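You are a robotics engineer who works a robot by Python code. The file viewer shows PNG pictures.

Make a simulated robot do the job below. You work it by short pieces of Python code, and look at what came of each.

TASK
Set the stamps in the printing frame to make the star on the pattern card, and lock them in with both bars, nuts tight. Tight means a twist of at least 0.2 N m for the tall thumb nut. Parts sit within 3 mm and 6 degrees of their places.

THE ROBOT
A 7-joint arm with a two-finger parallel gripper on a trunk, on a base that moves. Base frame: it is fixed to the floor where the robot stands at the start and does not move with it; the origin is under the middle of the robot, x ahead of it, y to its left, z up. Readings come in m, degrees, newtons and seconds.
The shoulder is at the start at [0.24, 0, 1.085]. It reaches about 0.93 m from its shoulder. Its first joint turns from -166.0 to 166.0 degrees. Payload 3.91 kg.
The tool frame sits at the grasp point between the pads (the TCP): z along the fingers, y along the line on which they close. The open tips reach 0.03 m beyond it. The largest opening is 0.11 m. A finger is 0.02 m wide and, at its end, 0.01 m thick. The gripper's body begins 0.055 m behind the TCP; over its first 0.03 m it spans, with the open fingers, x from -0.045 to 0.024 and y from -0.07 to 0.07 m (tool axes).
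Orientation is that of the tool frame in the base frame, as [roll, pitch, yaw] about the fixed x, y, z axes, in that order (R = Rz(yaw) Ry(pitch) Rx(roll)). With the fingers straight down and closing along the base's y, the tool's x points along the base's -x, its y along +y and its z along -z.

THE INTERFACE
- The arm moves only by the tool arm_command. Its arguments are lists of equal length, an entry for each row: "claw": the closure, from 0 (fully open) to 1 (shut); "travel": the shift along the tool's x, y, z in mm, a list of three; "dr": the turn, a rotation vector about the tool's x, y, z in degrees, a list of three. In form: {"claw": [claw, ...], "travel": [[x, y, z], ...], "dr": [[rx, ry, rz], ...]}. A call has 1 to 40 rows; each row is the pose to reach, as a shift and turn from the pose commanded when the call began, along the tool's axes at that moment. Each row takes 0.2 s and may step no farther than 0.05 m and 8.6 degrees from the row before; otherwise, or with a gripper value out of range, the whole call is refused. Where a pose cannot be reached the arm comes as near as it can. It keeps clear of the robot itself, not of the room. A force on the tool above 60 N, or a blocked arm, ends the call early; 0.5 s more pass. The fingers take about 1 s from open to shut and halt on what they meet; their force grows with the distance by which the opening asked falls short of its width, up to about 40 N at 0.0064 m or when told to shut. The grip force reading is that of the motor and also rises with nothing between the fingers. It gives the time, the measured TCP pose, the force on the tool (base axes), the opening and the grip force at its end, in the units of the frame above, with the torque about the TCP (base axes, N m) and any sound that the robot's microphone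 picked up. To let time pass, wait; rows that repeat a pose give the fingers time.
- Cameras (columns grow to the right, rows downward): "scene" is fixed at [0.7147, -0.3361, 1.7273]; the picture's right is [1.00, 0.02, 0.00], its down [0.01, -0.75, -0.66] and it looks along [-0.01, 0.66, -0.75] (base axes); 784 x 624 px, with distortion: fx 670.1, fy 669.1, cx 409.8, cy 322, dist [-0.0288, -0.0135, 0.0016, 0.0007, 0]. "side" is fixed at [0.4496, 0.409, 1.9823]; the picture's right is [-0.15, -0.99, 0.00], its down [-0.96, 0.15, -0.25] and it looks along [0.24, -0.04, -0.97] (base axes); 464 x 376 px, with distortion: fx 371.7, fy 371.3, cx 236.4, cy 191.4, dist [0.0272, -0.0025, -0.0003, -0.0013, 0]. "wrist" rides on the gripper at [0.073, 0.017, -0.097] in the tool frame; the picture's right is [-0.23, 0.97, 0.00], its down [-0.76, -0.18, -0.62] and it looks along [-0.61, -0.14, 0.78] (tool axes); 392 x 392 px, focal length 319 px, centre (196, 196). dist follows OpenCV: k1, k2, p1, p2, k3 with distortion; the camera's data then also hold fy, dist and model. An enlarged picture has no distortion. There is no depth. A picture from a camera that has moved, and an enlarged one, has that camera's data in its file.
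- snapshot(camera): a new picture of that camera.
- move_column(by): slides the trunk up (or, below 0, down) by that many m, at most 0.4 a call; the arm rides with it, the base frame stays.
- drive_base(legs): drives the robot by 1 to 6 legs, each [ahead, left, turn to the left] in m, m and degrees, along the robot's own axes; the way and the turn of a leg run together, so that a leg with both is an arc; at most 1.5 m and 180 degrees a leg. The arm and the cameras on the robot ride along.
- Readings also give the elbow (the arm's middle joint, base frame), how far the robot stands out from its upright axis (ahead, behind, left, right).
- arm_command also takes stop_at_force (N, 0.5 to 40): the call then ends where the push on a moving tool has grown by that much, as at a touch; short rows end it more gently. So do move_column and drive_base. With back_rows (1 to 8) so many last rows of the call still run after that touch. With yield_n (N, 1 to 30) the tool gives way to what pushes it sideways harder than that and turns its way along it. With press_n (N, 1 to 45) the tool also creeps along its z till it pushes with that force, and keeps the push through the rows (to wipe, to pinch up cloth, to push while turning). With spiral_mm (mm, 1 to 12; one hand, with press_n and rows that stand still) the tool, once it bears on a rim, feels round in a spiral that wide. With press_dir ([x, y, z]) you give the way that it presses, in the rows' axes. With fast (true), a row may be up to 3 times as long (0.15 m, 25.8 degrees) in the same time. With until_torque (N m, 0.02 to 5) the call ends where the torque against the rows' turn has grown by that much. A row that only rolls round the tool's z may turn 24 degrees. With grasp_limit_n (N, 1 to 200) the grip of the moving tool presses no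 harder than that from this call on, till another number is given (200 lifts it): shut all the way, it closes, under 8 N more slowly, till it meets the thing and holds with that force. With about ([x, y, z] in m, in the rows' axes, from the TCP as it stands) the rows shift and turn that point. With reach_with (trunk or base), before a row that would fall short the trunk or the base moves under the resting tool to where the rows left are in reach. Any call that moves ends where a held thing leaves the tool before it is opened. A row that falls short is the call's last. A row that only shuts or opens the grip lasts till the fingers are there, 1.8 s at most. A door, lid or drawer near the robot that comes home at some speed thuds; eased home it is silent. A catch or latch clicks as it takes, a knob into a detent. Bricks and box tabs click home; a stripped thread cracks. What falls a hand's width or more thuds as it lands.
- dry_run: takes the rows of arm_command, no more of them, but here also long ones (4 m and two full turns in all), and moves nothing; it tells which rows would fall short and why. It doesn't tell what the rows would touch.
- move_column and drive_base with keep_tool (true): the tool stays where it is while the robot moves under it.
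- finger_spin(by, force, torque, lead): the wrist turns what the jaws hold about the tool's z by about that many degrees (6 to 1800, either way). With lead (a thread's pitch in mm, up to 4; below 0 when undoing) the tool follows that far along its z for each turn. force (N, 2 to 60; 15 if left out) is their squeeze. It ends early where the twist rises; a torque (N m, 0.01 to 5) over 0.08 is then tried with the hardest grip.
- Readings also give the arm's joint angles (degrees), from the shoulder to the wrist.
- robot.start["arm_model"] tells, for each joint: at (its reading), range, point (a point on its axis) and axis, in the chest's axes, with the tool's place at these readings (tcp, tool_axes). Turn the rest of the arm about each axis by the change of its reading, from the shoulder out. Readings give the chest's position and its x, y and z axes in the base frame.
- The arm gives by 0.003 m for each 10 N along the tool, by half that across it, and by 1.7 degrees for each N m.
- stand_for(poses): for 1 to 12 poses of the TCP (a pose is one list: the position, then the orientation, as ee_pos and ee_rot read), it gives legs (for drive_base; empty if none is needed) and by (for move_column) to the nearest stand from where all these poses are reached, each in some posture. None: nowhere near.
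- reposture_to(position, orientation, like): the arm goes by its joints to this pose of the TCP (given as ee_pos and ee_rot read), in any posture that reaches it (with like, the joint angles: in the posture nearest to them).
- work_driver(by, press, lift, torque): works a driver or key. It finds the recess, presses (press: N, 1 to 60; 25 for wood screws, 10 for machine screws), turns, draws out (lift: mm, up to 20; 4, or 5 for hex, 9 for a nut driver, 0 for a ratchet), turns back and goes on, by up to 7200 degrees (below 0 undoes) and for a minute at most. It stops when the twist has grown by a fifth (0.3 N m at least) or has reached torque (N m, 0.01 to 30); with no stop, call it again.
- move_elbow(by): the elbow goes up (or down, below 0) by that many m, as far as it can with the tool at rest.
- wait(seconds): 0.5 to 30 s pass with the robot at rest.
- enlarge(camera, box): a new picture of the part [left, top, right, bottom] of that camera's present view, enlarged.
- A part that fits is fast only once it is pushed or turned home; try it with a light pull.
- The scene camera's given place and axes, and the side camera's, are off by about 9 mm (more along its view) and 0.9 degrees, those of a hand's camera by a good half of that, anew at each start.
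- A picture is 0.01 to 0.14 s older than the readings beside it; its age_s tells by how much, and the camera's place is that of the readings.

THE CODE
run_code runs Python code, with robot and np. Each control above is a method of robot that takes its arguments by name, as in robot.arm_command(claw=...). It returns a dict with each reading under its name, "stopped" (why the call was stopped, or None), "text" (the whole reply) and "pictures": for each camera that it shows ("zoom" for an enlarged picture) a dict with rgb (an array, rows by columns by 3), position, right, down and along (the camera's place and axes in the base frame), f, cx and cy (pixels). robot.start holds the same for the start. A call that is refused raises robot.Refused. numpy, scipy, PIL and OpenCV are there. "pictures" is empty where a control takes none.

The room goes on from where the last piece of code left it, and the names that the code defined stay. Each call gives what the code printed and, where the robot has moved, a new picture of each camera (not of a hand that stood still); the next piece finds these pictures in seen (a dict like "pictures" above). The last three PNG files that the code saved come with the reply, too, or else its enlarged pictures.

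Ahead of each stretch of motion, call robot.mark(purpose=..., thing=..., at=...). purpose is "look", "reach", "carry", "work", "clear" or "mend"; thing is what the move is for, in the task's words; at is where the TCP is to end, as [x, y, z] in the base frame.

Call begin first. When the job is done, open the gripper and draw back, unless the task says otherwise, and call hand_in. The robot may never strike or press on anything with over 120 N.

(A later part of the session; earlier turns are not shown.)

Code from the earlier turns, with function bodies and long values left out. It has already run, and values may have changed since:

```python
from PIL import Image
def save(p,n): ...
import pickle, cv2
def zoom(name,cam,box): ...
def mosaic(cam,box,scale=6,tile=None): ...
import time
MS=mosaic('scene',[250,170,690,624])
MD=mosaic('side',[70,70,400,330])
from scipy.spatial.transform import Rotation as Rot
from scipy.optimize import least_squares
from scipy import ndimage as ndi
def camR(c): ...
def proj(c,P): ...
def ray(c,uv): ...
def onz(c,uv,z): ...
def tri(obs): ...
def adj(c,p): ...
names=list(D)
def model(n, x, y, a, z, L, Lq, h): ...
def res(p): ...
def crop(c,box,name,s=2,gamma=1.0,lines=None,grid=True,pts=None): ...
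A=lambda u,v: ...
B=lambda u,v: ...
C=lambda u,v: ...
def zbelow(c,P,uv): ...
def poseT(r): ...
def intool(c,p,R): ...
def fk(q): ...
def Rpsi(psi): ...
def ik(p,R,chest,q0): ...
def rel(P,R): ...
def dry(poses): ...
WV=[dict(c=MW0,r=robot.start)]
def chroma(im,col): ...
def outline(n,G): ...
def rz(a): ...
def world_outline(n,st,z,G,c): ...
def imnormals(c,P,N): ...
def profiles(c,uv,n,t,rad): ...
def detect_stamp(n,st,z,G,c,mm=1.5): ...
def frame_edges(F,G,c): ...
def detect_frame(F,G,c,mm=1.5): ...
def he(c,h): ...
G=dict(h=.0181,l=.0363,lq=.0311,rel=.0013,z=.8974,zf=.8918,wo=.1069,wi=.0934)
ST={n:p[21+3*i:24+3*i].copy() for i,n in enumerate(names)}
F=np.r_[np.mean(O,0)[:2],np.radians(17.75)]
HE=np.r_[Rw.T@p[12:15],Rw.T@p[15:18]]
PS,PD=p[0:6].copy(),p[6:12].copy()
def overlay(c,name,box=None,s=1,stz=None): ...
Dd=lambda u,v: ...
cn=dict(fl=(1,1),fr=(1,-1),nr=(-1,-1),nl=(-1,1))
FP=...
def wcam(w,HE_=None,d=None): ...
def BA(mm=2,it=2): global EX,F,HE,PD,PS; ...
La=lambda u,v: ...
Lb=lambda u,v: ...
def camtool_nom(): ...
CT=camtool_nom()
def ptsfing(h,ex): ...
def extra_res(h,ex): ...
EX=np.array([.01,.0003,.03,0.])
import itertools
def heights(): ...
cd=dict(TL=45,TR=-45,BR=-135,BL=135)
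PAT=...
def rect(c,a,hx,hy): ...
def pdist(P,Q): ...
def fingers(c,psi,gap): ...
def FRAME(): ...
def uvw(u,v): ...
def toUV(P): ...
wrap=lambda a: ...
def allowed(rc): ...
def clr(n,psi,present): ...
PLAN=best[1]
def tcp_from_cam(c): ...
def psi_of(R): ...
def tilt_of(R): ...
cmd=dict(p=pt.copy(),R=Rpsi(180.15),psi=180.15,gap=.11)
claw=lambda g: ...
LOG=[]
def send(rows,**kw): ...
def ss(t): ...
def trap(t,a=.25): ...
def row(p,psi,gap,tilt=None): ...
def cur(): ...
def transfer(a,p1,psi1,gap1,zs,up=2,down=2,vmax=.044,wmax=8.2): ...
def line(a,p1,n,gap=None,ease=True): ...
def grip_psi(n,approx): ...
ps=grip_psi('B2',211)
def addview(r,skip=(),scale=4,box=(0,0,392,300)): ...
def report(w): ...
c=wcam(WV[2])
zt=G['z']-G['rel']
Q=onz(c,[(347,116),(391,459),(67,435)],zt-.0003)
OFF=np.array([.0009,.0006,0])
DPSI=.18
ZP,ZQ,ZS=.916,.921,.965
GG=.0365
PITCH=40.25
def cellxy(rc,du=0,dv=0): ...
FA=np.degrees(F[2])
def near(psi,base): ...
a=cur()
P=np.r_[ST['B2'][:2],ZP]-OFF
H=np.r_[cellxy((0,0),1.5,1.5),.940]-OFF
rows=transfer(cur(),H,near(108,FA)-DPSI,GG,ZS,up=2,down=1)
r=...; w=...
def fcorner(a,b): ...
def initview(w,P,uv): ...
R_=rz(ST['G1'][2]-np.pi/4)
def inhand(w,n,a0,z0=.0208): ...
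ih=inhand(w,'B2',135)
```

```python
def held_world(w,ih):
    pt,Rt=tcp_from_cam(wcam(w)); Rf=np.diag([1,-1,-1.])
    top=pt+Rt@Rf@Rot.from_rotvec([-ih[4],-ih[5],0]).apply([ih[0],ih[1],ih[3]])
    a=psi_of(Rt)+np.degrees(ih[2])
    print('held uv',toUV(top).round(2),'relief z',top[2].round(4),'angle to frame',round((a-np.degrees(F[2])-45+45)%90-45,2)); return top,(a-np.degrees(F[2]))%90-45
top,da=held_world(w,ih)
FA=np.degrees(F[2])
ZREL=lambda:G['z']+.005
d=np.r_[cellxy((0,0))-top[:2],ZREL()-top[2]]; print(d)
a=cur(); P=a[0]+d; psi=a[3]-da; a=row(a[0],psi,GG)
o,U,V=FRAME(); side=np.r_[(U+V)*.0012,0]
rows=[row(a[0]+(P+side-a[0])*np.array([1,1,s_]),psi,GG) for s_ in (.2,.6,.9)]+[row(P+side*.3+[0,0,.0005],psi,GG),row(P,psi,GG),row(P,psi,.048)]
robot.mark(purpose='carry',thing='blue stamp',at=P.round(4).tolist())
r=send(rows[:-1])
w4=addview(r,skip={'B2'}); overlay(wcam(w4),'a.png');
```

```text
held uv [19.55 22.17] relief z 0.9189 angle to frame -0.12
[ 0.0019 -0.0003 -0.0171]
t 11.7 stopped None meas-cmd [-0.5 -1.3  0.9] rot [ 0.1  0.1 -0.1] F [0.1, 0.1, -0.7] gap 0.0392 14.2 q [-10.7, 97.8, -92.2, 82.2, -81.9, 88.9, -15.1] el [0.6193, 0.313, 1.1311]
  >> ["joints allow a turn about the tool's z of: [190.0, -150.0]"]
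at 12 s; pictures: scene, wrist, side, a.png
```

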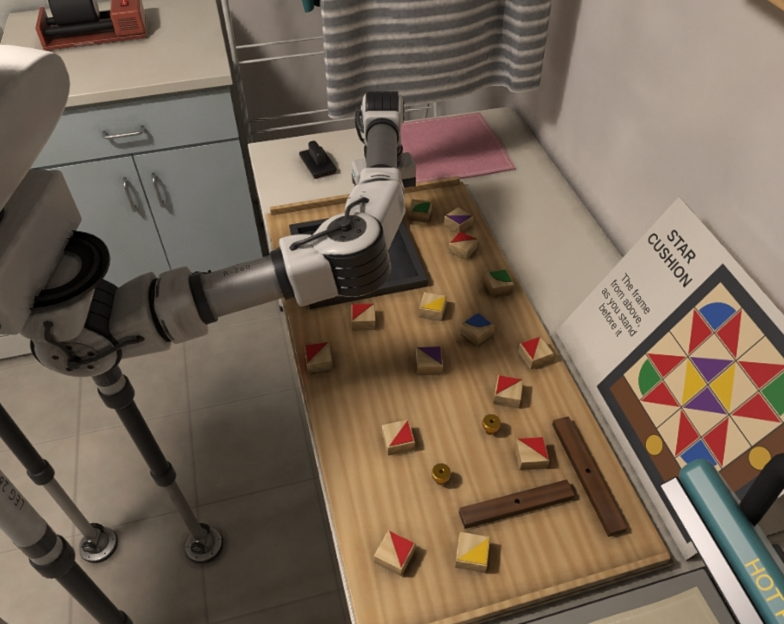

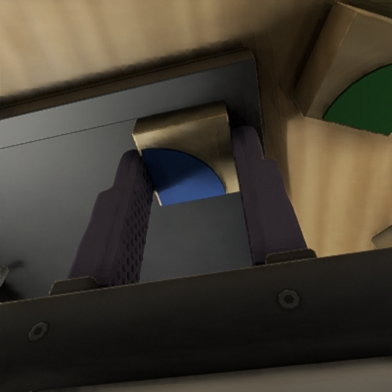

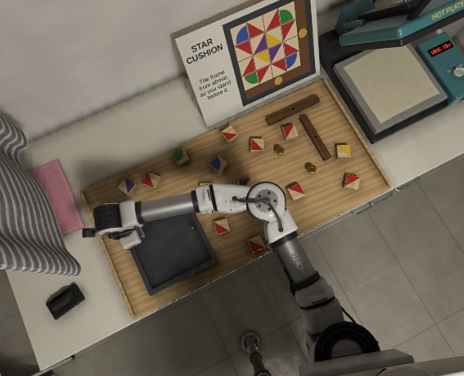

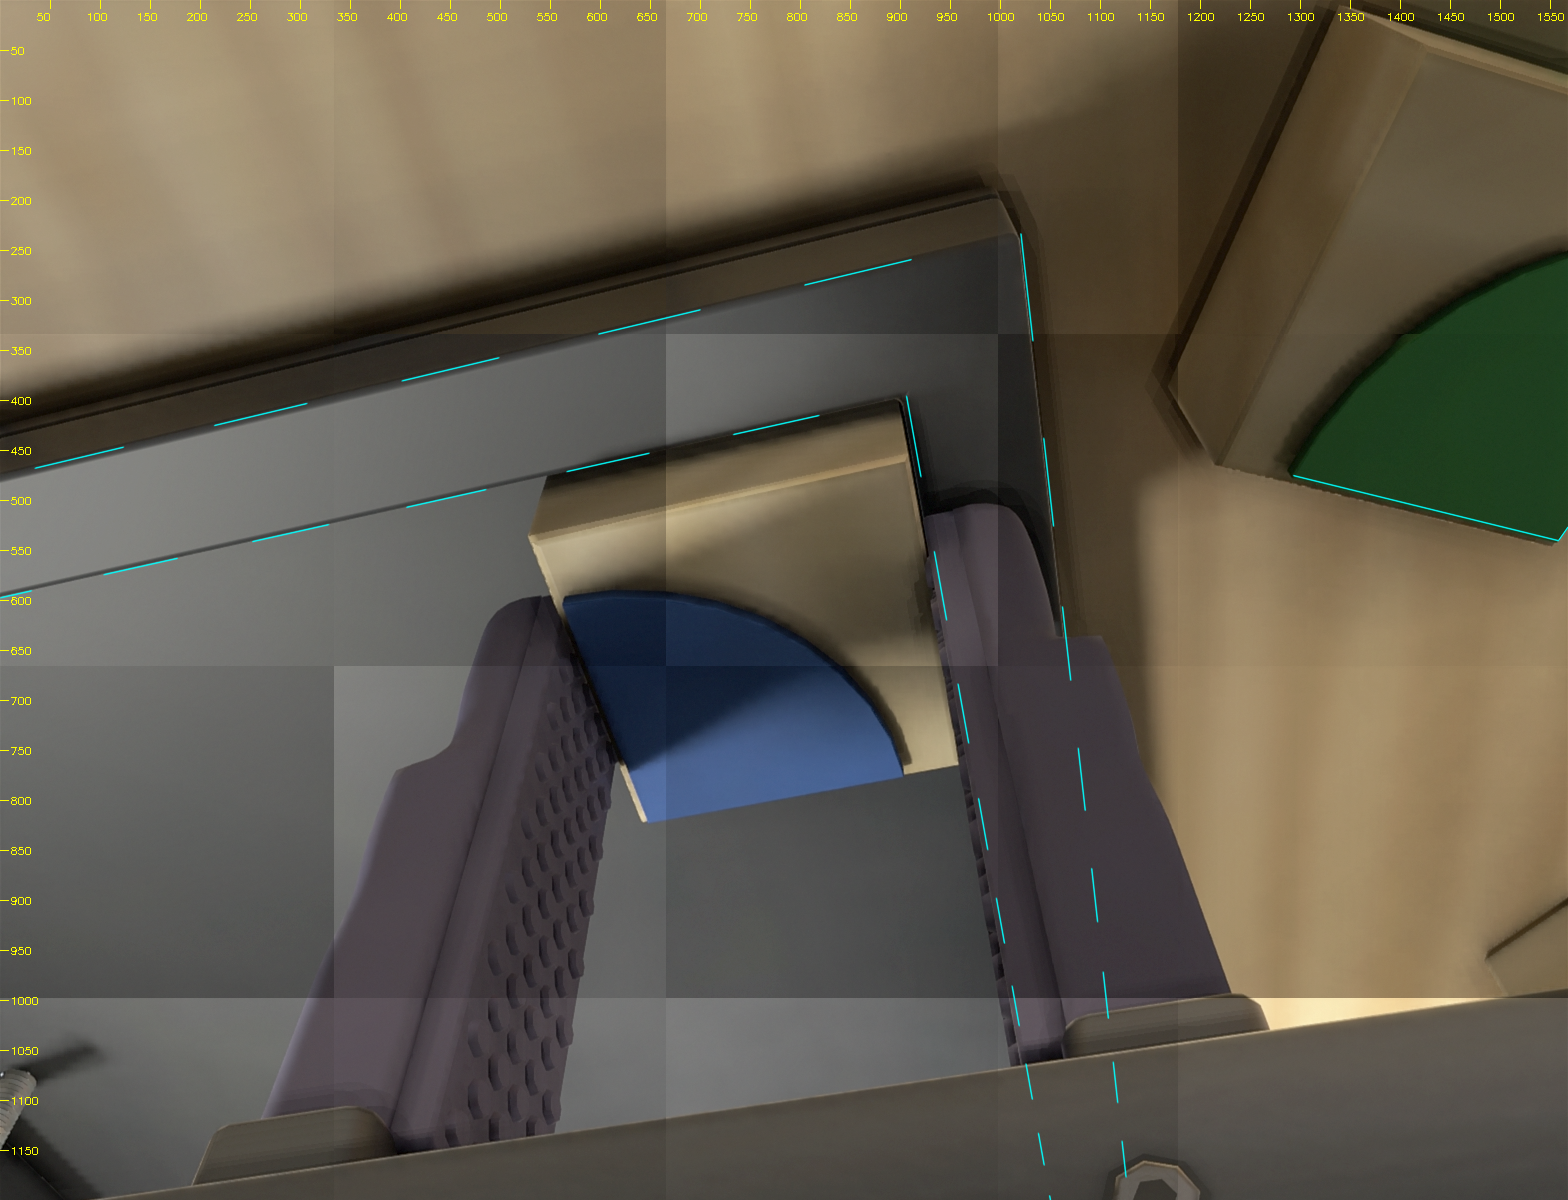

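```python
lib2=r'''
G.setdefault('fl',.005)
def zof(n,g=None):
    g=g or G; return g['z']+(g['fl'] if n.endswith('p') else 0)
def boxpts(lo,hi): return np.array(list(itertools.product(*zip(lo,hi))))
def fillhull(m,c,P):
    if ((P-c['position'])@c['along']).min()<.01: return
    cv2.fillConvexPoly(m,cv2.convexHull(np.clip(proj(c,P),-9000,9000).astype(np.int32)),1)
def masks(w):
    c=w['c']; H,W=c['rgb'].shape[:2]; m=np.zeros((H,W),np.uint8); sc_=c['f']/CT['f']
    ct=he(dict(CT,f=c['f'],cx=c['cx'],cy=c['cy']),HE); g=w['r']['finger_gap']/2
    for s in (1,-1):
        fillhull(m,ct,boxpts((-.0105,s*(g-.001),.005),(.0105,s*(g+.011),.0305)))
        fillhull(m,ct,boxpts((-.0125,s*(g-.001),-.05),(.0125,s*(g+.02),.012)))
    cv2.fillConvexPoly(m,((np.array([(0,1200),(1568,975),(1568,1568),(0,1568)])-784)*sc_+[c['cx'],c['cy']]).astype(np.int32),1)
    if w.get('held') is not None: fillhull(m,ct,boxpts(*w['held']))
    m2=m.copy(); cw=wcam(w)
    for n in w['present']:
        fillhull(m2,cw,np.array([[*(rz(ST[n][2]-np.pi/4)@q[:2]+ST[n][:2]),q[2]] for q in boxpts((-.0205,-.0205,zof(n)-(.012 if n.endswith('p') else .025)),(.0205,.0205,zof(n)))]))
    for P in w.get('extra',[]): fillhull(m2,cw,P)
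    ker=np.ones((11,11),np.uint8); return cv2.dilate(m,ker),cv2.dilate(m2,ker)
def keep(d,m,nmin):
    if d is None: return None
    idx,Q,nn=d; ok=m[np.clip(Q[:,1].astype(int),0,m.shape[0]-1),np.clip(Q[:,0].astype(int),0,m.shape[1]-1)]==0
    return (idx[ok],Q[ok],nn[ok]) if ok.sum()>=nmin else None
def frame_edges(F,G,c):
    t=np.linspace(-.95,.95,30);P=[];N=[];kind=[]
    for e in range(4):
        nrm=np.array([np.cos(F[2]+e*np.pi/2),np.sin(F[2]+e*np.pi/2)]);tt=np.array([-nrm[1],nrm[0]])
        for w,sg in ((G['wo'],1),(G['wi'],-1)):
            P.append(np.c_[F[:2]+nrm*w+tt*w*t[:,None],np.full(30,G['zf'])]);N.append(np.tile([*(sg*nrm),0],(30,1)));kind+=[sg]*30
    P=np.vstack(P);N=np.vstack(N);kind=np.array(kind)
    return P,N,kind,((c['position']-P)*N).sum(1)>0
def detect_frame2(F,G,c,mm):
    P,N,kind,facing=frame_edges(F,G,c); dep=(P-c['position'])@c['along']
    P=np.where((dep>.04)[:,None],P,c['position']+c['along']*.1+c['right']); uv,nn,t=imnormals(c,P,N)
    rad=max(4,int(mm*1e-3*c['f']/max(.13,np.percentile(dep,30))))
    s,pr,ok=profiles(c,uv,nn,t,rad); lg=np.log(pr+8)
    g=np.linalg.norm(ndi.gaussian_filter1d(lg,3,axis=1,order=1),axis=2); g=ndi.gaussian_filter1d(g,2,axis=1); idx=[];Q=[]
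    for i in np.where(ok&(dep>.04))[0]:
        j=8+np.argmax(g[i,8:-8])
        if j<=8 or j>=len(s)-9 or g[i,j]<.012: continue
        d=.5*(g[i,j-1]-g[i,j+1])/(g[i,j-1]-2*g[i,j]+g[i,j+1]); idx.append(i);Q.append(uv[i]+nn[i]*(s[j]+.5*d))
    if len(idx)<3: return None
    return np.array(idx),np.array(Q),nn[idx]
def observe(w,mm):
    c=wcam(w); m,m2=masks(w); ob=[]
    for n in w['present']:
        d=keep(detect_stamp(n,ST[n],zof(n),G,c,mm),m,8)
        if d: ob.append((n,d))
    d=keep(detect_frame2(F,G,c,min(mm,2.2)),m2,4)
    if d: ob.append(('F',d))
    return ob
def edge_res(c,n,d,Ff,g,st):
    idx,Q,nn=d; P=frame_edges(Ff,g,c)[0] if n=='F' else world_outline(n,st[n],zof(n,g),g,c)[0]
    e=((proj(c,P[idx])-Q)*nn).sum(1)/(2.5 if n=='F' else 1.0); return e/(1+(e/1.0)**2)**.35
def pnp(w,free=(),seq=(3,2,1,.8),quiet=False):
    free=list(free)
    for mm in seq:
        ob=observe(w,mm); s0={n:ST[n].copy() for n in free}
        def f(x):
            st=dict(ST); st.update({n:x[6+3*i:9+3*i] for i,n in enumerate(free)}); c=wcam(w,None,x[:6])
            return np.concatenate([edge_res(c,n,d,F,G,st) for n,d in ob]+[x[:3]/.001,x[3:6]/.0015]+[(st[n]-s0[n])/[.001,.001,.02] for n in free])
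        s=least_squares(f,np.concatenate([w['d']]+[ST[n] for n in free]),x_scale='jac',max_nfev=25); w['d']=s.x[:6].copy()
        for i,n in enumerate(free): ST[n]=s.x[6+3*i:9+3*i].copy()
    if not quiet: print('pnp',{n:len(d[0]) for n,d in ob},'rms',np.sqrt(np.mean(s.fun**2)).round(2),'d',(w['d'][:3]*1000).round(1),np.degrees(w['d'][3:]).round(2)); report(w)
from scipy.sparse import lil_matrix
FIX=[]  # later pictures of the fixed cameras: dict(c,cam,present)
def BA(mm=1):
    global PS,PD,HE,F,EX
    gk=list(G); nm=list(ST); ob=[]
    for key,c in (('S',adj(MS,PS)),('D',adj(MD,PD))):
        for n in names:
            d=detect_stamp(n,ST[n],G['z'],G,c,mm)
            if d: ob.append((key,n,d))
        d=detect_frame(F,G,c,mm)
        if d: ob.append((key,'F',d))
    for i,w in enumerate(WV): ob+=[(i,n,d) for n,d in observe(w,mm)]
    nW=len(WV); i0=21+len(gk); i1=i0+3*len(nm); i2=i1+6*nW; s0=np.concatenate([ST[n] for n in nm])
    x0=np.r_[PS,PD,HE,F,[G[a] for a in gk],s0,np.concatenate([w['d'] for w in WV]),EX]
    def unpack(x): return x[:6],x[6:12],x[12:18],x[18:21],dict(zip(gk,x[21:i0])),dict(zip(nm,x[i0:i1].reshape(-1,3))),x[i1:i2].reshape(nW,6),x[i2:]
    def cols(key): return list(range(0,6)) if key=='S' else list(range(6,12)) if key=='D' else list(range(12,18))+list(range(i1+6*key,i1+6*key+6))
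    def f(x,sp=False):
        ps,pd,h,Ff,g,st,ds,ex=unpack(x); cams={'S':adj(MS,ps),'D':adj(MD,pd),**{i:wcam(w,h,ds[i]) for i,w in enumerate(WV)}}; r=[];cl=[]
        for key,n,d in ob:
            r.append(edge_res(cams[key],n,d,Ff,g,st)); j=18 if n=='F' else i0+3*nm.index(n); cl.append(cols(key)+list(range(21,i0))+[j,j+1,j+2])
        for key,L in FP.items():
            P=np.array([np.r_[rz(Ff[2])@cn[b]*g[a]+Ff[:2],g['zf']] for a,b,_ in L]); r.append((proj(cams[key],P)-np.array([q for _,_,q in L])).ravel()/1.5); cl.append(cols(key)+list(range(18,i0)))
        r.append(np.r_[(g['h']-g['l']/2)/1e-5,(g['fl']-.005)/.0003,extra_res(h,ex)]); cl.append(list(range(12,i0))+list(range(i2,len(x))))
        pr=np.r_[x[:18]/np.repeat([.006,.01,.006,.01,.003,.005],3),(x[i0:i1]-s0)/.01,(ds/np.repeat([.0007,.0012],3)).ravel()]
        if sp:
            Sp=lil_matrix((sum(map(len,r))+len(pr),len(x)),dtype=int); k0=0
            for a,b in zip(r,cl): Sp[k0:k0+len(a),b]=1; k0+=len(a)
            for a,b in enumerate(list(range(18))+list(range(i0,i2))): Sp[k0+a,b]=1
            return Sp
        return np.concatenate(r+[pr])
    from scipy.optimize._numdiff import approx_derivative,group_columns
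    Sp=f(x0,True).tocsc(); gr=group_columns(Sp)
    s=least_squares(f,x0,jac=lambda x:approx_derivative(f,x,method='2-point',abs_step=1e-7,sparsity=(Sp,gr)).toarray(),x_scale='jac',max_nfev=12)
    PS,PD,HE,F,g,st,ds,EX=unpack(s.x); G.update(g); ST.update({n:v.copy() for n,v in st.items()})
    for w,d in zip(WV,ds): w['d']=d.copy()
    print('rms',np.sqrt(np.mean(s.fun**2)).round(3),'HE',HE,'F',F[:2],np.degrees(F[2]).round(3),{a:round(float(b)*1000,2) for a,b in G.items()},'EX',EX)
def overlay(w,name,box=None,s=1):
    c=wcam(w); L=[]
    for n in w['present']:
        R=rz(ST[n][2]-np.pi/4); h=G['h'];l=G['lq'] if n[0] in 'GB' else G['l']
        Q=[np.r_[R@q+ST[n][:2],zof(n)] for q in np.array([(h-l,h),(h,h),(h,h-l)])]
        if min((q-c['position'])@c['along'] for q in Q)>.03: L+=[(Q[0],Q[1]),(Q[1],Q[2])]+([] if n[0] in 'GB' else [(Q[2],Q[0])])
    for ww in (G['wo'],G['wi']):
        Q=[np.r_[rz(F[2])@q*ww+F[:2],G['zf']] for q in np.array([(1,1),(1,-1),(-1,-1),(-1,1)])]
        for i in range(4):
            for a in np.arange(0,1,.1):
                u=Q[i]+(Q[(i+1)%4]-Q[i])*a; v=Q[i]+(Q[(i+1)%4]-Q[i])*(a+.05)
                if min((u-c['position'])@c['along'],(v-c['position'])@c['along'])>.03: L.append((u,v))
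    H,W=c['rgb'].shape[:2]
    return crop(c,box or [0,0,W,H],name,s,.7,lines=L,grid=s>=1)
HELD=((-.023,-.021,.018),(.023,.021,.046))
present=set(names)-{'B2'}
def addview(r,held=None,scale=4,box=(0,0,392,300)):
    m=mosaic('wrist',list(box),scale=scale)
    return dict(c=m,r={k_:v for k_,v in r.items() if k_!='pictures'},d=np.zeros(6),present=set(present),held=held,cmd=(cmd['p'].copy(),cmd['R'].copy()))
'''
exec(lib2)
for w_ in WV+[w4]: w_['present']=set(names)-w_['skip']
WV[3]['held']=HELD; w4['held']=HELD
pnp(w4); WV.append(w4)
t=time.time(); BA(1); print(time.time()-t)
for w_ in WV[1:]: report(w_)
ih=inhand(w4,'B2',135); top,da=held_world(w4,ih); print('rest z',ZREL())
```

```text
pnp {'G1': 14, 'F': 29} rms 0.56 d [-0.2  0.8  1.2] [0.   0.01 0.  ]
true-cmd mm [-2.07  0.43  1.21] rot [ 0.03  0.15 -0.08] true-ee [-1.6  1.7  0.3]
rms 0.369 HE [ 0.0008 -0.0036 -0.0029 -0.0069  0.0031 -0.0023] F [0.5902 0.5833] 17.984 {'h': 18.41, 'l': 36.83, 'lq': 31.25, 'rel': 1.19, 'z': 896.55, 'zf': 889.39, 'wo': 107.57, 'wi': 94.03, 'fl': 5.0} EX [ 0.0097  0.0005  0.03   -0.0007]
12.448900699615479
true-cmd mm [-0.34 -0.91 -0.36] rot [-0.08 -0.03  0.1 ] true-ee [-0.  -0.4 -1.6]
true-cmd mm [0.27 0.9  0.3 ] rot [0.11 0.19 0.22] true-ee [-0.2  0.8 -0.4]
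true-cmd mm [-1.94  0.05 -2.33] rot [ 0.    0.05 -0.04] true-ee [-1.  1. -0.]
true-cmd mm [-2.05  0.15  0.38] rot [ 0.05  0.13 -0.12] true-ee [-1.6  1.5 -0.5]
inhand n 26 xy [ 1.54 -0.09] dA 0.11 relief below TCP 19.12 tilt [ 0.01 -0.18] rms 0.58
held uv [20.21 20.63] relief z 0.9042 angle to frame -0.08
rest z 0.9015482811555884
at 12 s; pictures: none, as the robot has not moved
```

```python
for c_,r_ in LOG:
    t_,R_,_=fk(r_['joint angles']); Rc=np.array(r_['chest axes']).T
    print('fk-cmd',((Rc@t_+r_['chest position']-c_['p'])*1000).round(1),'ee-cmd',((r_['ee_pos']-c_['p'])*1000).round(1),r_['chest position'],r_['chest axes'][2],r_['trunk travel left (down, up)'],r_['robot x, y, heading'],r_['wrist_torque'])
for w_ in WV[1:]:
    c=w_['c']; pt,Rt=tcp_from_cam(he(c,HE)); print('camreading-cmd',((pt-w_['cmd'][0])*1000).round(1),np.degrees(Rot.from_matrix(Rt@w_['cmd'][1].T).as_rotvec()).round(2))
print(r['text']); print({k_:v for k_,v in r['pictures']['wrist'].items() if k_!='rgb'}); print(w4['c']['position'],WV[3]['c']['position'])
```

```text
fk-cmd [0.  0.3 0.9] ee-cmd [0.4 0.2 0.7] [0.177, 0.2115, 1.0883] [0.0, 0.0, 1.0] [-0.6, 0.082] [0.0358, 0.2108, 0.0] [-0.02, 0.02, 0.02]
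fk-cmd [ 1.  -0.5  1.6] ee-cmd [ 0.5 -0.2  0.2] [0.177, 0.2114, 1.0883] [0.0, 0.0, 1.0] [-0.6, 0.082] [0.0358, 0.2107, 0.0] [-0.03, -0.02, 0.03]
fk-cmd [-1.  -1.1 -0.9] ee-cmd [-1.  -1.  -2.3] [0.1764, 0.2116, 1.0835] [0.0, 0.0, 1.0] [-0.6, 0.082] [0.0358, 0.2107, 0.0] [0.01, -0.01, 0.0]
fk-cmd [-2.1 -0.1  1.1] ee-cmd [-0.5 -1.3  0.9] [0.1763, 0.2116, 1.0835] [0.0, 0.0, 1.0] [-0.6, 0.082] [0.0358, 0.2108, 0.0] [0.0, -0.02, 0.03]
camreading-cmd [-0.7  0.5  0.3] [-0.03 -0.04 -0.01]
camreading-cmd [ 0.5  0.3 -0.1] [0.05 0.2  0.29]
camreading-cmd [-2.7 -0.2 -2.2] [-0.03  0.09 -0.01]
camreading-cmd [-1.9 -0.3  0. ] [ 0.03  0.14 -0.09]
clock: 11.7
ee_pos: [0.6392, 0.6733, 0.9238]
ee_rot: [-179.9, -0.1, 107.8]
ft_force: [0.1, 0.1, -0.7]
wrist_torque: [0.0, -0.02, 0.03]
finger_gap: 0.0392
grip_force: 14.2
joint angles: [-10.7, 97.8, -92.2, 82.2, -81.9, 88.9, -15.1]
elbow: [0.6193, 0.313, 1.1311]
joints allow a turn about the tool's z of: [190.0, -150.0]
trunk travel left (down, up): [-0.6, 0.082]
robot x, y, heading: [0.0358, 0.2108, 0.0]
stands out: [0.667, 0.34, 0.562, 0.34]
chest position: [0.1763, 0.2116, 1.0835]
chest axes: [[1.0, 0.0016, 0.0], [-0.0016, 1.0, 0.0], [0.0, 0.0, 1.0]]
Traceback (most recent call last):
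  File "code23", line 6, in <module>
    print(r['text']); print({k_:v for k_,v in r['pictures']['wrist'].items() if k_!='rgb'}); print(w4['c']['position'],WV[3]['c']['position'])
                                              ~~~~~~~~~~~~~^^^^^^^^^
KeyError: 'wrist'
at 12 s; pictures: none, as the robot has not moved
```

```python
a=cur(); P=a[0]+[0,0,-.0026]
robot.mark(purpose='carry',thing='blue stamp',at=P.round(4).tolist())
r=send([row(P+[0,0,.0005],a[3],GG),row(P,a[3],GG),row(P,a[3],.05)])
ST['B2p']=np.r_[top[:2],np.radians(FA-135)]; present.add('B2p')
ZP=.9178
OFF=np.array([-.002,0,0])
ps=grip_psi('R1',60); H=np.r_[ST['R1'][:2],ZP+.025]-OFF
rows=transfer(cur(),H,ps,.054,.955,up=2,down=1); print(len(rows))
robot.mark(purpose='reach',thing='red stamp',at=[*ST['R1'][:2].round(4),ZP])
r=send(rows); print(r['chest position'])
w=addview(r); pnp(w); overlay(w,'a.png',s=.6);
```

```text
t 12.8 stopped None meas-cmd [ 1.1 -0.2  0.9] rot [ 0.1 -0.1 -0.1] F [0.0, -0.6, 0.7] gap 0.0504 0.2 q [-10.6, 97.7, -92.3, 82.2, -82.1, 88.7, -15.1] el [0.6194, 0.3163, 1.1278]
  >> ["joints allow a turn about the tool's z of: [190.0, -150.0]"]
11
t 15.4 stopped None meas-cmd [ 1.2 -1.5 -2.3] rot [0.2 0.2 0. ] F [-0.5, 0.8, -0.2] gap 0.0544 0.1 q [-7.6, 98.8, -94.2, 60.4, -80.0, 90.6, 7.4] el [0.6274, 0.2925, 1.1352]
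  >> ["joints allow a turn about the tool's z of: [170.0, -180.0]"]
[0.1764, 0.2115, 1.0835]
pnp {'P1': 22, 'R1': 24, 'G2': 13, 'F': 12} rms 0.48 d [-0.3 -0.1 -0.3] [ 0.03 -0.1   0.23]
true-cmd mm [-0.46  1.09 -1.93] rot [0.25 0.12 0.18] true-ee [-1.6  2.6  0.4]
at 15 s; pictures: scene, wrist, side, a.png
```

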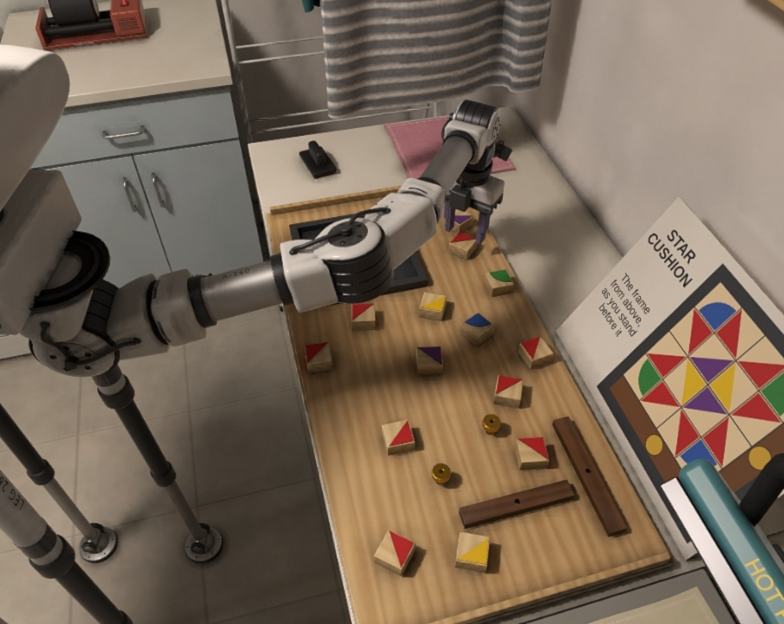

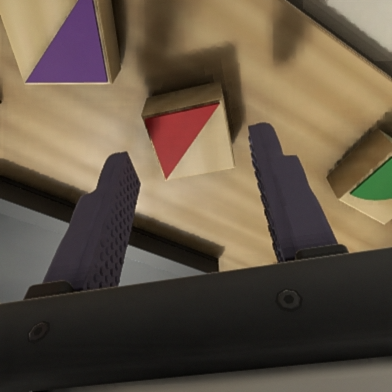

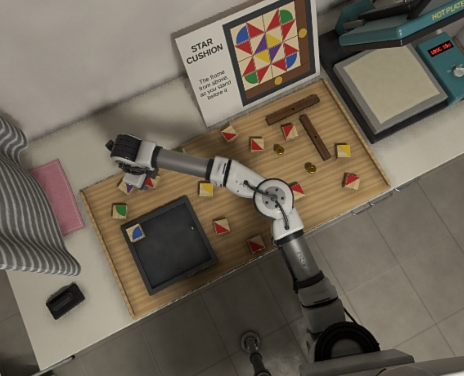

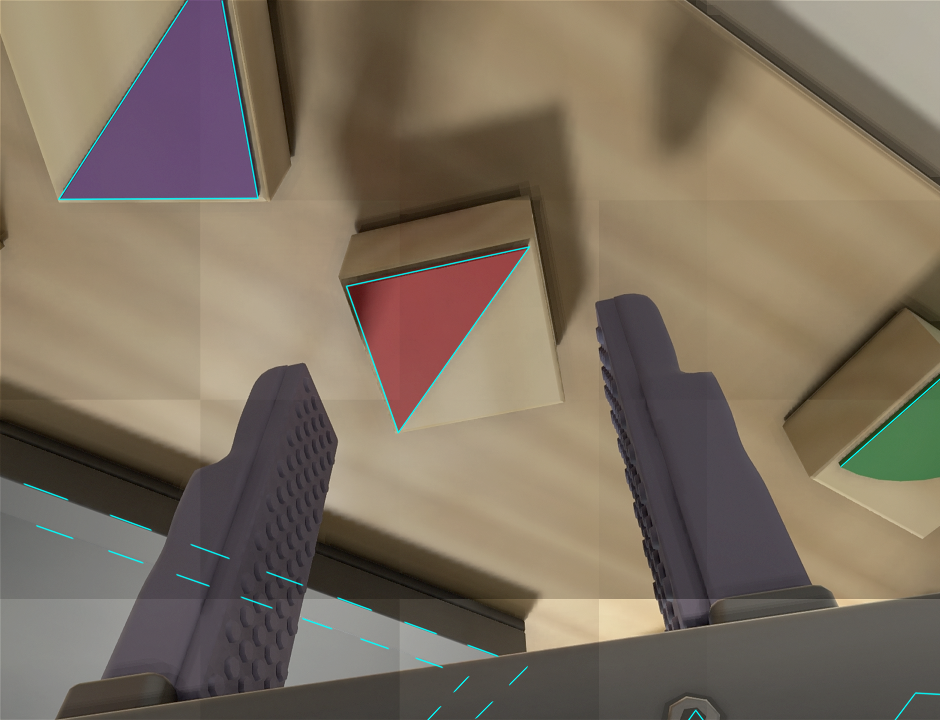

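```python
WV.append(w)
def err(w):
    pt,Rt=tcp_from_cam(wcam(w)); return pt-w['cmd'][0],wrap(psi_of(Rt)-psi_of(w['cmd'][1]))
e,dp=err(w)
a=cur(); P=np.r_[ST['R1'][:2]-e[:2],ZP]; ps=grip_psi('R1',60)-dp
rows=[row(a[0]+(P-a[0])*s_,ps,.054) for s_ in (.2,.6,.88,1)]+[row(P,ps,GG)]
robot.mark(purpose='reach',thing='red stamp',at=P.round(4).tolist())
r=send(rows)
present.discard('R1')
wg=addview(r,HELD); pnp(wg); WV.append(wg)
ih=inhand(wg,'R1',45)
ZH=.951; ZS=.968
def carry(n,rc,pp,du=2,dv=2,ihxy=(0,0)):
    psi=near(pp,np.degrees(F[2]))
    H=np.r_[cellxy(rc,du,dv)-rz(np.radians(psi))@np.array(ihxy),ZH]-OFF
    rows=transfer(cur(),H,psi,GG,ZS,up=2,down=1); 
    robot.mark(purpose='carry',thing=CN[n[0]]+' stamp',at=[*cellxy(rc).round(4),round(ZP+.005,4)])
    return send(rows)
CN=dict(R='red',B='blue',G='green',P='purple',Y='yellow')
if .037<r['finger_gap']<.042:
    r=carry('R1',(0,1),108,ihxy=ih[:2])
    w=addview(r,HELD); pnp(w,free=['B2p']); ih=inhand(w,'R1',45); top,da=held_world(w,ih); print(toUV(ST['B2p'][:2])); overlay(w,'a.png',s=.6)
```

```text
t 17.3 stopped None meas-cmd [ 0.3 -1.3 -0.6] rot [ 0.2  0.1 -0.2] F [-0.2, 0.1, 0.3] gap 0.0394 15.8 q [-6.9, 97.2, -95.2, 62.0, -81.0, 88.7, 8.6] el [0.6288, 0.2886, 1.1253]
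  >> ["joints allow a turn about the tool's z of: [160.0, -180.0]"]
pnp {'P1': 22, 'F': 5} rms 0.49 d [-1.7  0.2 -1.1] [ 0.03 -0.04  0.07]
true-cmd mm [-0.78  0.49 -1.66] rot [ 0.18  0.11 -0.15] true-ee [-1.1  1.8 -1.1]
inhand n 24 xy [0.98 0.01] dA 0.27 relief below TCP 19.0 tilt [-0.01 -0.01] rms 0.81
t 20.1 stopped None meas-cmd [ 1.3 -1.9 -1.3] rot [0.  0.2 0. ] F [-0.2, 0.4, -0.1] gap 0.0394 15.4 q [-4.0, 100.2, -90.0, 87.7, -79.6, 90.5, -16.2] el [0.6261, 0.2708, 1.1458]
  >> ["joints allow a turn about the tool's z of: [190.0, -150.0]"]
pnp {'B2p': 26, 'F': 27} rms 0.39 d [-0.5 -2.  -0. ] [-0.01 -0.01  0.03]
true-cmd mm [-1.42 -0.8  -1.23] rot [-0.01  0.25  0.14] true-ee [-2.8  1.1  0.1]
inhand n 24 xy [0.65 0.07] dA 0.21 relief below TCP 19.48 tilt [-0.    0.02] rms 0.61
held uv [63.89 22.24] relief z 0.9303 angle to frame 0.35
[20.7939 20.3276]
at 20 s; pictures: scene, wrist, side, a.png
```

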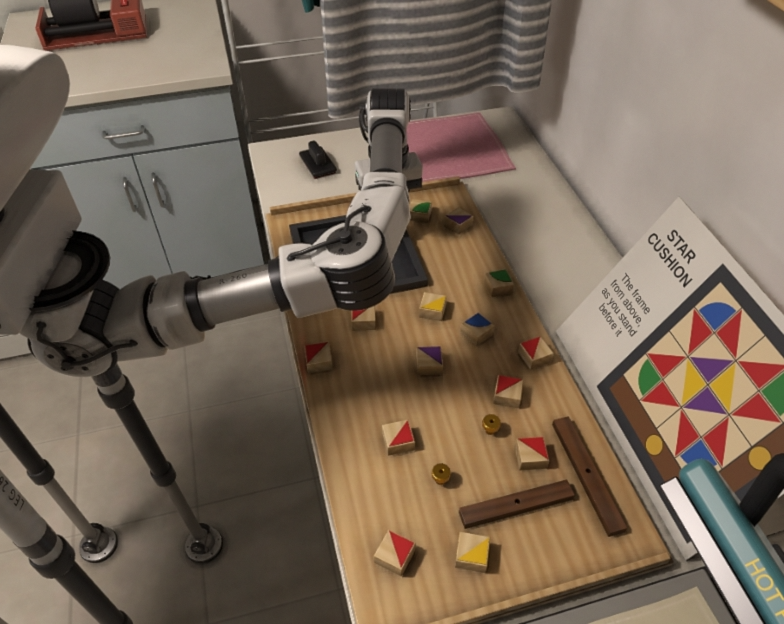

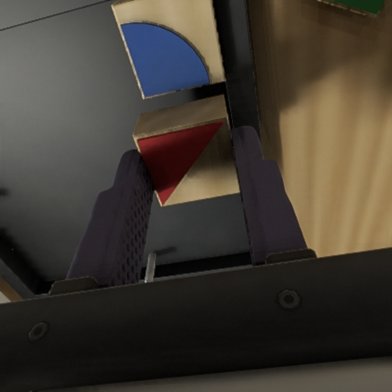

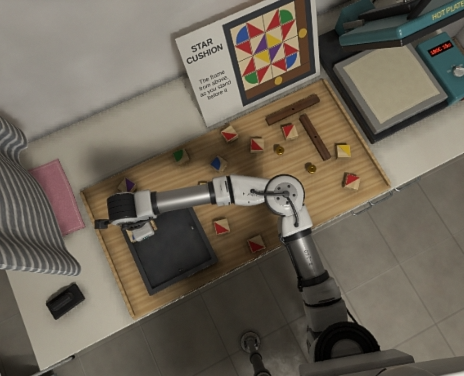

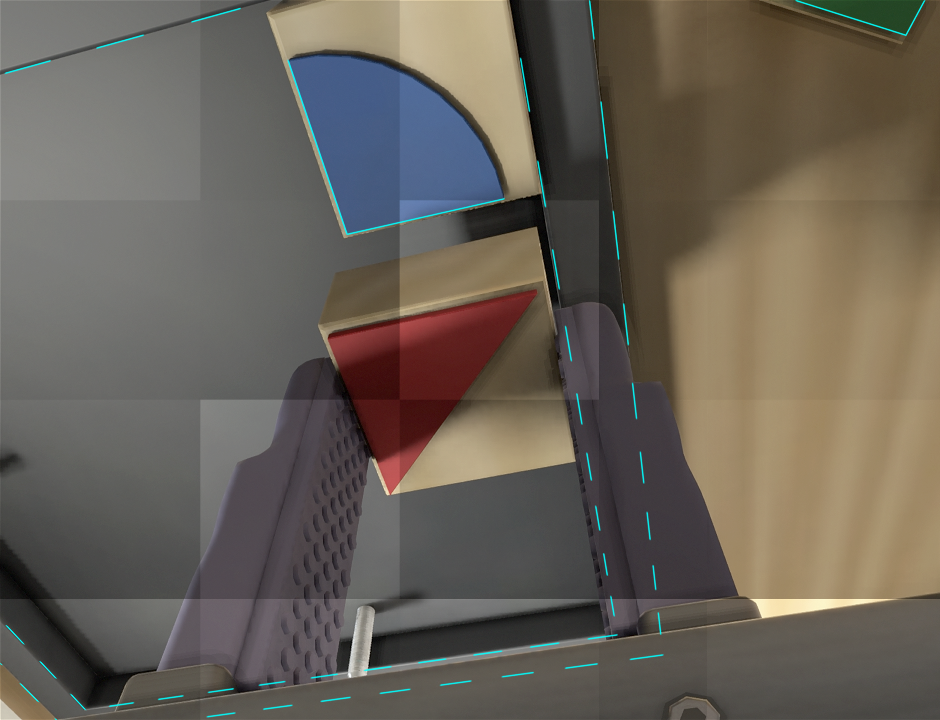

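```python
WV.append(w)
SH=np.array([.277,.2115])
def offat(xy):
    rr=np.linalg.norm(np.asarray(xy)[:2]-SH); return np.array([-.0005,.0006,.0003-.006*(rr-.34)])
def a0_of(n,psi): return float(np.round((wrap(np.degrees(ST[n][2])-psi)-45)/90)*90+45)
S_={}
def fetch(i,gap=.054,zs=.957,first=None):
    rc,n,pk,pp=PLAN[i]; psi=grip_psi(n,pk); P=np.r_[ST[n][:2],G['z']-G['rel']-.0072+.03]-offat(ST[n])
    pre=first or []; a=pre[-1] if pre else cur()
    rows=pre+transfer(a,P+[0,0,.007],psi,gap,zs,up=2,down=2)
    rows[-1]=row(P+[0,0,.0055],psi,gap)
    rows+=[row(P+[0,0,.001],psi,gap),row(P,psi,gap),row(P,psi,GG)]
    robot.mark(purpose='reach',thing=CN[n[0]]+' stamp',at=P.round(4).tolist())
    r=send(rows); present.discard(n); S_.update(i=i,a0=a0_of(n,psi),psi=psi)
    assert r['stopped'] is None and .037<r['finger_gap']<.042
    return r
def mode(rc,pp):
    if rc[0]==0 or rc[1]==0: return None
    return 'v' if abs(wrap(pp-108))<20 else 'u'
GAPOFF=14.
def bring(i,r):
    rc,n,pk,pp=PLAN[i]
    wg=addview(r,HELD); ih=inhand(wg,n,S_['a0']); S_['wg']=wg
    m=mode(rc,pp); du=GAPOFF if m=='u' else 2; dv=GAPOFF if m=='v' else 2
    r=carry(n,rc,pp,du,dv,ih[:2]); return look(r)
def look(r,pic=True):
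    rc,n,pk,pp=PLAN[S_['i']]
    w=addview(r,HELD); pnp(w,free=[m for m in present if m.endswith('p') and m in FRESH]); ih=inhand(w,n,S_['a0']); top,da=held_world(w,ih)
    S_.update(w=w,ih=ih,top=top,da=da,e=err(w)[0])
    col,cor=PAT[rc[0]][rc[1]].split(); print(rc,n,'pattern angle off',round(wrap(psi_of(tcp_from_cam(wcam(w))[1])+np.degrees(ih[2])-np.degrees(F[2])-cd[cor]),1),{m:toUV(ST[m][:2]).round(1).tolist() for m in FRESH})
    if pic: overlay(w,'a.png',s=.5)
    return w
FRESH=['B2p']
def target(rc,m=None):
    u,v=20.4+PITCH*rc[1],20.4+PITCH*rc[0]
    if rc[1]>0: u=max(u,toUV(ST[CELL[(rc[0],rc[1]-1)]][:2])[0]+40.05)
    if rc[0]>0: v=max(v,toUV(ST[CELL[(rc[0]-1,rc[1])]][:2])[1]+40.05)
    return np.array([u,v])
CELL={(0,0):'B2p'}
def lower(ez=.0002):
    rc,n,pk,pp=PLAN[S_['i']]; m=mode(rc,pp); t=target(rc)+{None:(0,0),'u':(GAPOFF,.4),'v':(.4,GAPOFF)}[m]
    a=cur(); top=S_['top']; o,U,V=FRAME()
    P=a[0]+np.r_[uvw(*t)-top[:2],ZREL()-top[2]+S_['e'][2]-ez]; psi=a[3]-S_['da']
    side=np.r_[(U*(m!='u')+V*(m!='v'))*.0015,0]
    rows=[row(np.r_[(P+side)[:2],a[0][2]+(P[2]-a[0][2])*s_],psi,GG) for s_ in (.12,.45,.8)]+[row(P+side*.5+[0,0,.0012],psi,GG),row(P,psi,GG)]
    robot.mark(purpose='carry',thing=CN[n[0]]+' stamp',at=P.round(4).tolist())
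    r=send(rows); S_['t']=t; look(r,False)
    d=np.r_[uvw(*t)-S_['top'][:2],ZREL()-S_['top'][2]]; print('left to go mm',(d*1000).round(2),'target',t); S_['d']=d; return r
def settle_rows():
    a=cur(); d=S_['d'].copy()
    if np.abs(d[:2]).max()<.0005: d[:2]=0
    if d[2]>-.0005: d[2]=0
    assert np.abs(d).max()<.004
    return [row(a[0]+d,a[3],GG)]*(2 if np.any(d) else 0),a[0]+d
def placed(xy):
    rc,n,pk,pp=PLAN[S_['i']]; col,cor=PAT[rc[0]][rc[1]].split()
    ST[n+'p']=np.r_[xy,F[2]+np.radians(cd[cor])]; present.add(n+'p'); CELL[rc]=n+'p'; FRESH.append(n+'p')
    while len(FRESH)>4: FRESH.pop(0)
S_.update(i=1,a0=45,w=w,ih=ih,top=top,da=da,e=err(w)[0])
r=lower(); overlay(S_['w'],'a.png',s=.5);
```

```text
t 21.4 stopped None meas-cmd [-2.6 -0.4  0.6] rot [-0.1  0.3 -0.1] F [-0.5, -1.2, 1.7] gap 0.0394 15.5 q [-4.7, 98.2, -92.1, 87.5, -81.5, 88.4, -15.5] el [0.6298, 0.2782, 1.1306]
  >> ["joints allow a turn about the tool's z of: [200.0, -150.0]"]
pnp {'B2p': 15, 'F': 14} rms 0.36 d [-0.5 -1.  -0.7] [-0.01  0.    0.  ]
true-cmd mm [-2.41 -0.27  1.24] rot [ 0.03  0.27 -0.08] true-ee [0.2 0.2 0.7]
inhand n 24 xy [0.57 0.09] dA 0.21 relief below TCP 19.59 tilt [-0.01  0.03] rms 0.59
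held uv [60.1  21.19] relief z 0.9025 angle to frame -0.22
(0, 1) R1 pattern angle off -0.2 {'B2p': [20.4, 20.7]}
left to go mm [ 0.98 -0.46 -0.93] target [60.8439 20.4   ]
at 21 s; pictures: scene, wrist, side, a.png
```

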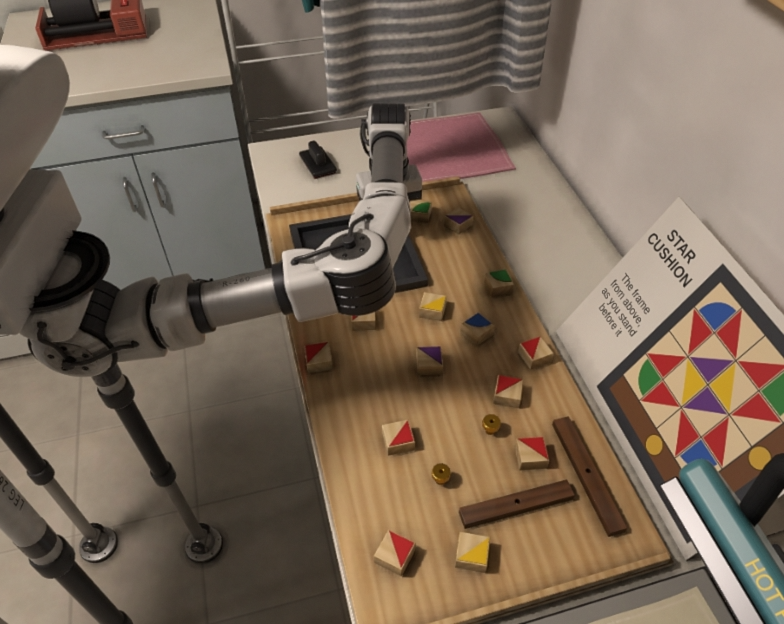

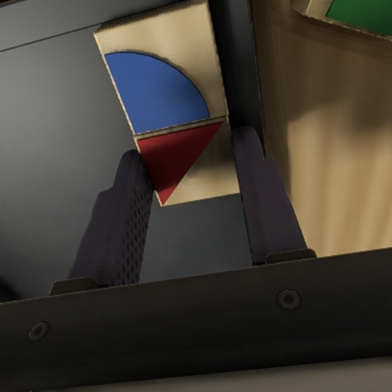

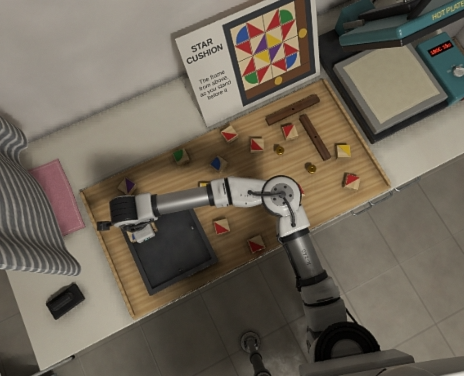

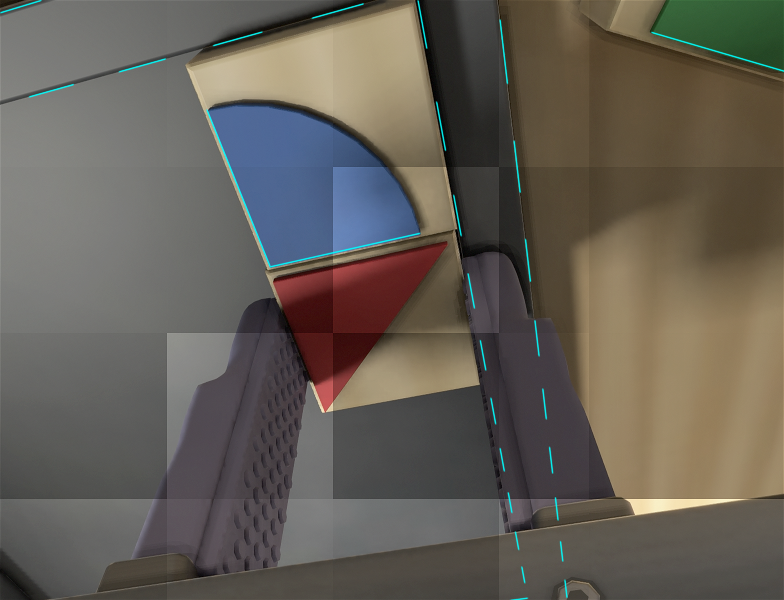

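```python
def release(gap=.05):
    a=cur(); robot.mark(purpose='clear',thing=CN[PLAN[S_['i']][1][0]]+' stamp',at=(a[0]+[0,0,.02]).round(4).tolist())
    r=send([row(a[0],a[3],gap)]); placed(S_['top'][:2]); return r
WV.append(S_['w'])
release(); OFF=np.array([-.002,-.0003,0])
r=fetch(2); w=bring(2,r)
```

```text
t 22.2 stopped None meas-cmd [-1.  -0.7  0.4] rot [-0.1  0.3 -0.1] F [-0.4, 0.7, 2.0] gap 0.0504 0.0 q [-4.7, 98.1, -92.1, 87.6, -81.6, 88.3, -15.4] el [0.6298, 0.2782, 1.1306]
  >> ['mean force: [-0.07, -0.83, 1.99]', "joints allow a turn about the tool's z of: [200.0, -150.0]"]
t 27.4 stopped None meas-cmd [0.9 0.8 0.1] rot [ 0.3 -0.1 -0.1] F [0.3, -0.2, -0.3] gap 0.0392 15.4 q [64.5, 91.5, -84.6, 121.2, -85.9, 93.6, -139.1] el [0.4662, -0.0985, 1.0975]
  >> ["joints allow a turn about the tool's z of: [320.0, -30.0]"]
inhand n 24 xy [ 1.93 -0.01] dA 0.24 relief below TCP 21.16 tilt [-0.    0.02] rms 0.12
t 31.0 stopped None meas-cmd [ 0.6  0.1 -1.3] rot [ 0.1 -0.4  0. ] F [-0.8, 0.1, -0.9] gap 0.0392 15.6 q [1.9, 104.6, -93.7, 92.5, -75.8, 85.7, -18.3] el [0.6275, 0.2368, 1.1732]
  >> ["joints allow a turn about the tool's z of: [200.0, -150.0]"]
pnp {'R1p': 18, 'F': 39} rms 0.18 d [-0.8 -0.5  0. ] [-0.01  0.02 -0.  ]
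true-cmd mm [-0.71  0.14 -1.69] rot [ 0.08 -0.19  0.03] true-ee [-1.3  0.  -0.4]
inhand n 24 xy [ 2.68 -0.22] dA 0.26 relief below TCP 19.95 tilt [ 0.01 -0.05] rms 0.52
held uv [102.14  20.75] relief z 0.9294 angle to frame 0.29
(0, 2) R5 pattern angle off 0.3 {'B2p': [20.4, 20.7], 'R1p': [60.8, 20.9]}
at 31 s; pictures: scene, wrist, side, a.png
```

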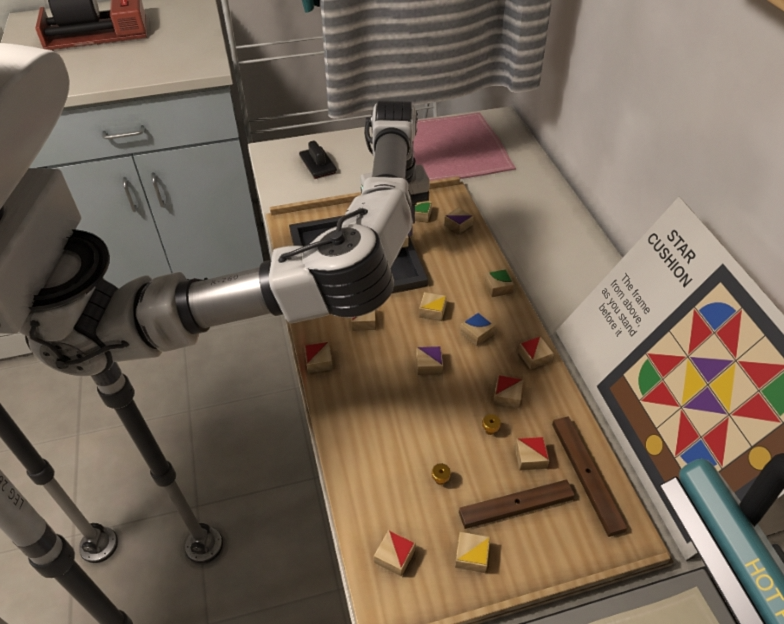

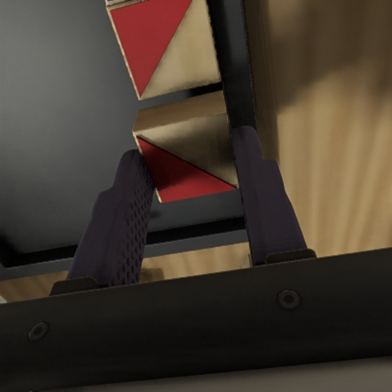

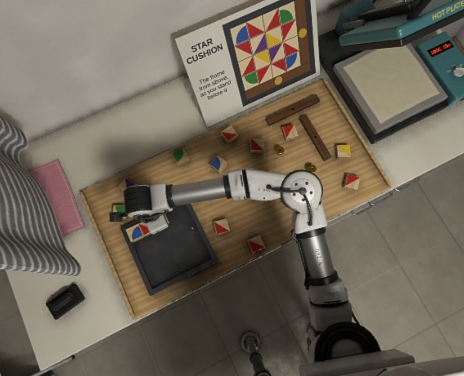

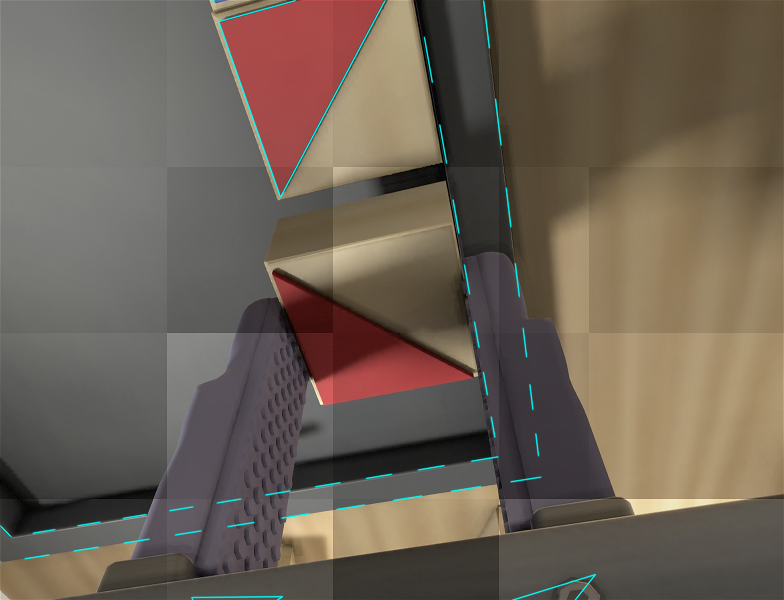

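```python
tiles=[]
specs=[(WV[1],(284,650)),(WV[2],(518,603)),(WV[5],(506,605)),(WV[1],(356,774)),(WV[2],(573,735)),(WV[5],(563,735)),(WV[1],(1254,450)),(WV[2],(982,505)),(WV[3],(924,515))]
for w_,(u,v) in specs:
    tiles.append(crop(w_['c'],[u-30,v-30,u+30,v+30],None,6,.55,grid=False)); print(w_['r']['finger_gap'],u-30,v-30)
Image.fromarray(np.vstack([np.hstack(tiles[i:i+3]) for i in (0,3,6)])).save('a.png')
ct=he(CT,HE); print(ct['position'])
for w_,(u,v) in specs[:]:
    sy=-1 if u<800 else 1; d=ray(ct,(u,v)); y=sy*(w_['r']['finger_gap']/2+EX[1]); print((ct['position']+d*(y-ct['position'][1])/d[1])*1000)
```

```text
0.11 254 620
0.0522 488 573
0.0544 476 575
0.11 326 744
0.0522 543 705
0.0544 533 705
0.11 1224 420
0.0522 952 475
0.0392 894 485
[ 0.0768  0.02   -0.0968]
[  9.8359 -55.5143  29.6509]
[  9.511  -26.6143  29.9208]
[ 10.0382 -27.7143  29.0404]
[ -9.5785 -55.5143  30.0127]
[ -9.823  -26.6143  29.8617]
[ -9.3524 -27.7143  29.5816]
[ 9.6741 55.5143 29.7673]
[11.3189 26.6143 26.948 ]
[ 54.8791  20.1143 -55.2797]
at 31 s; pictures: a.png
```

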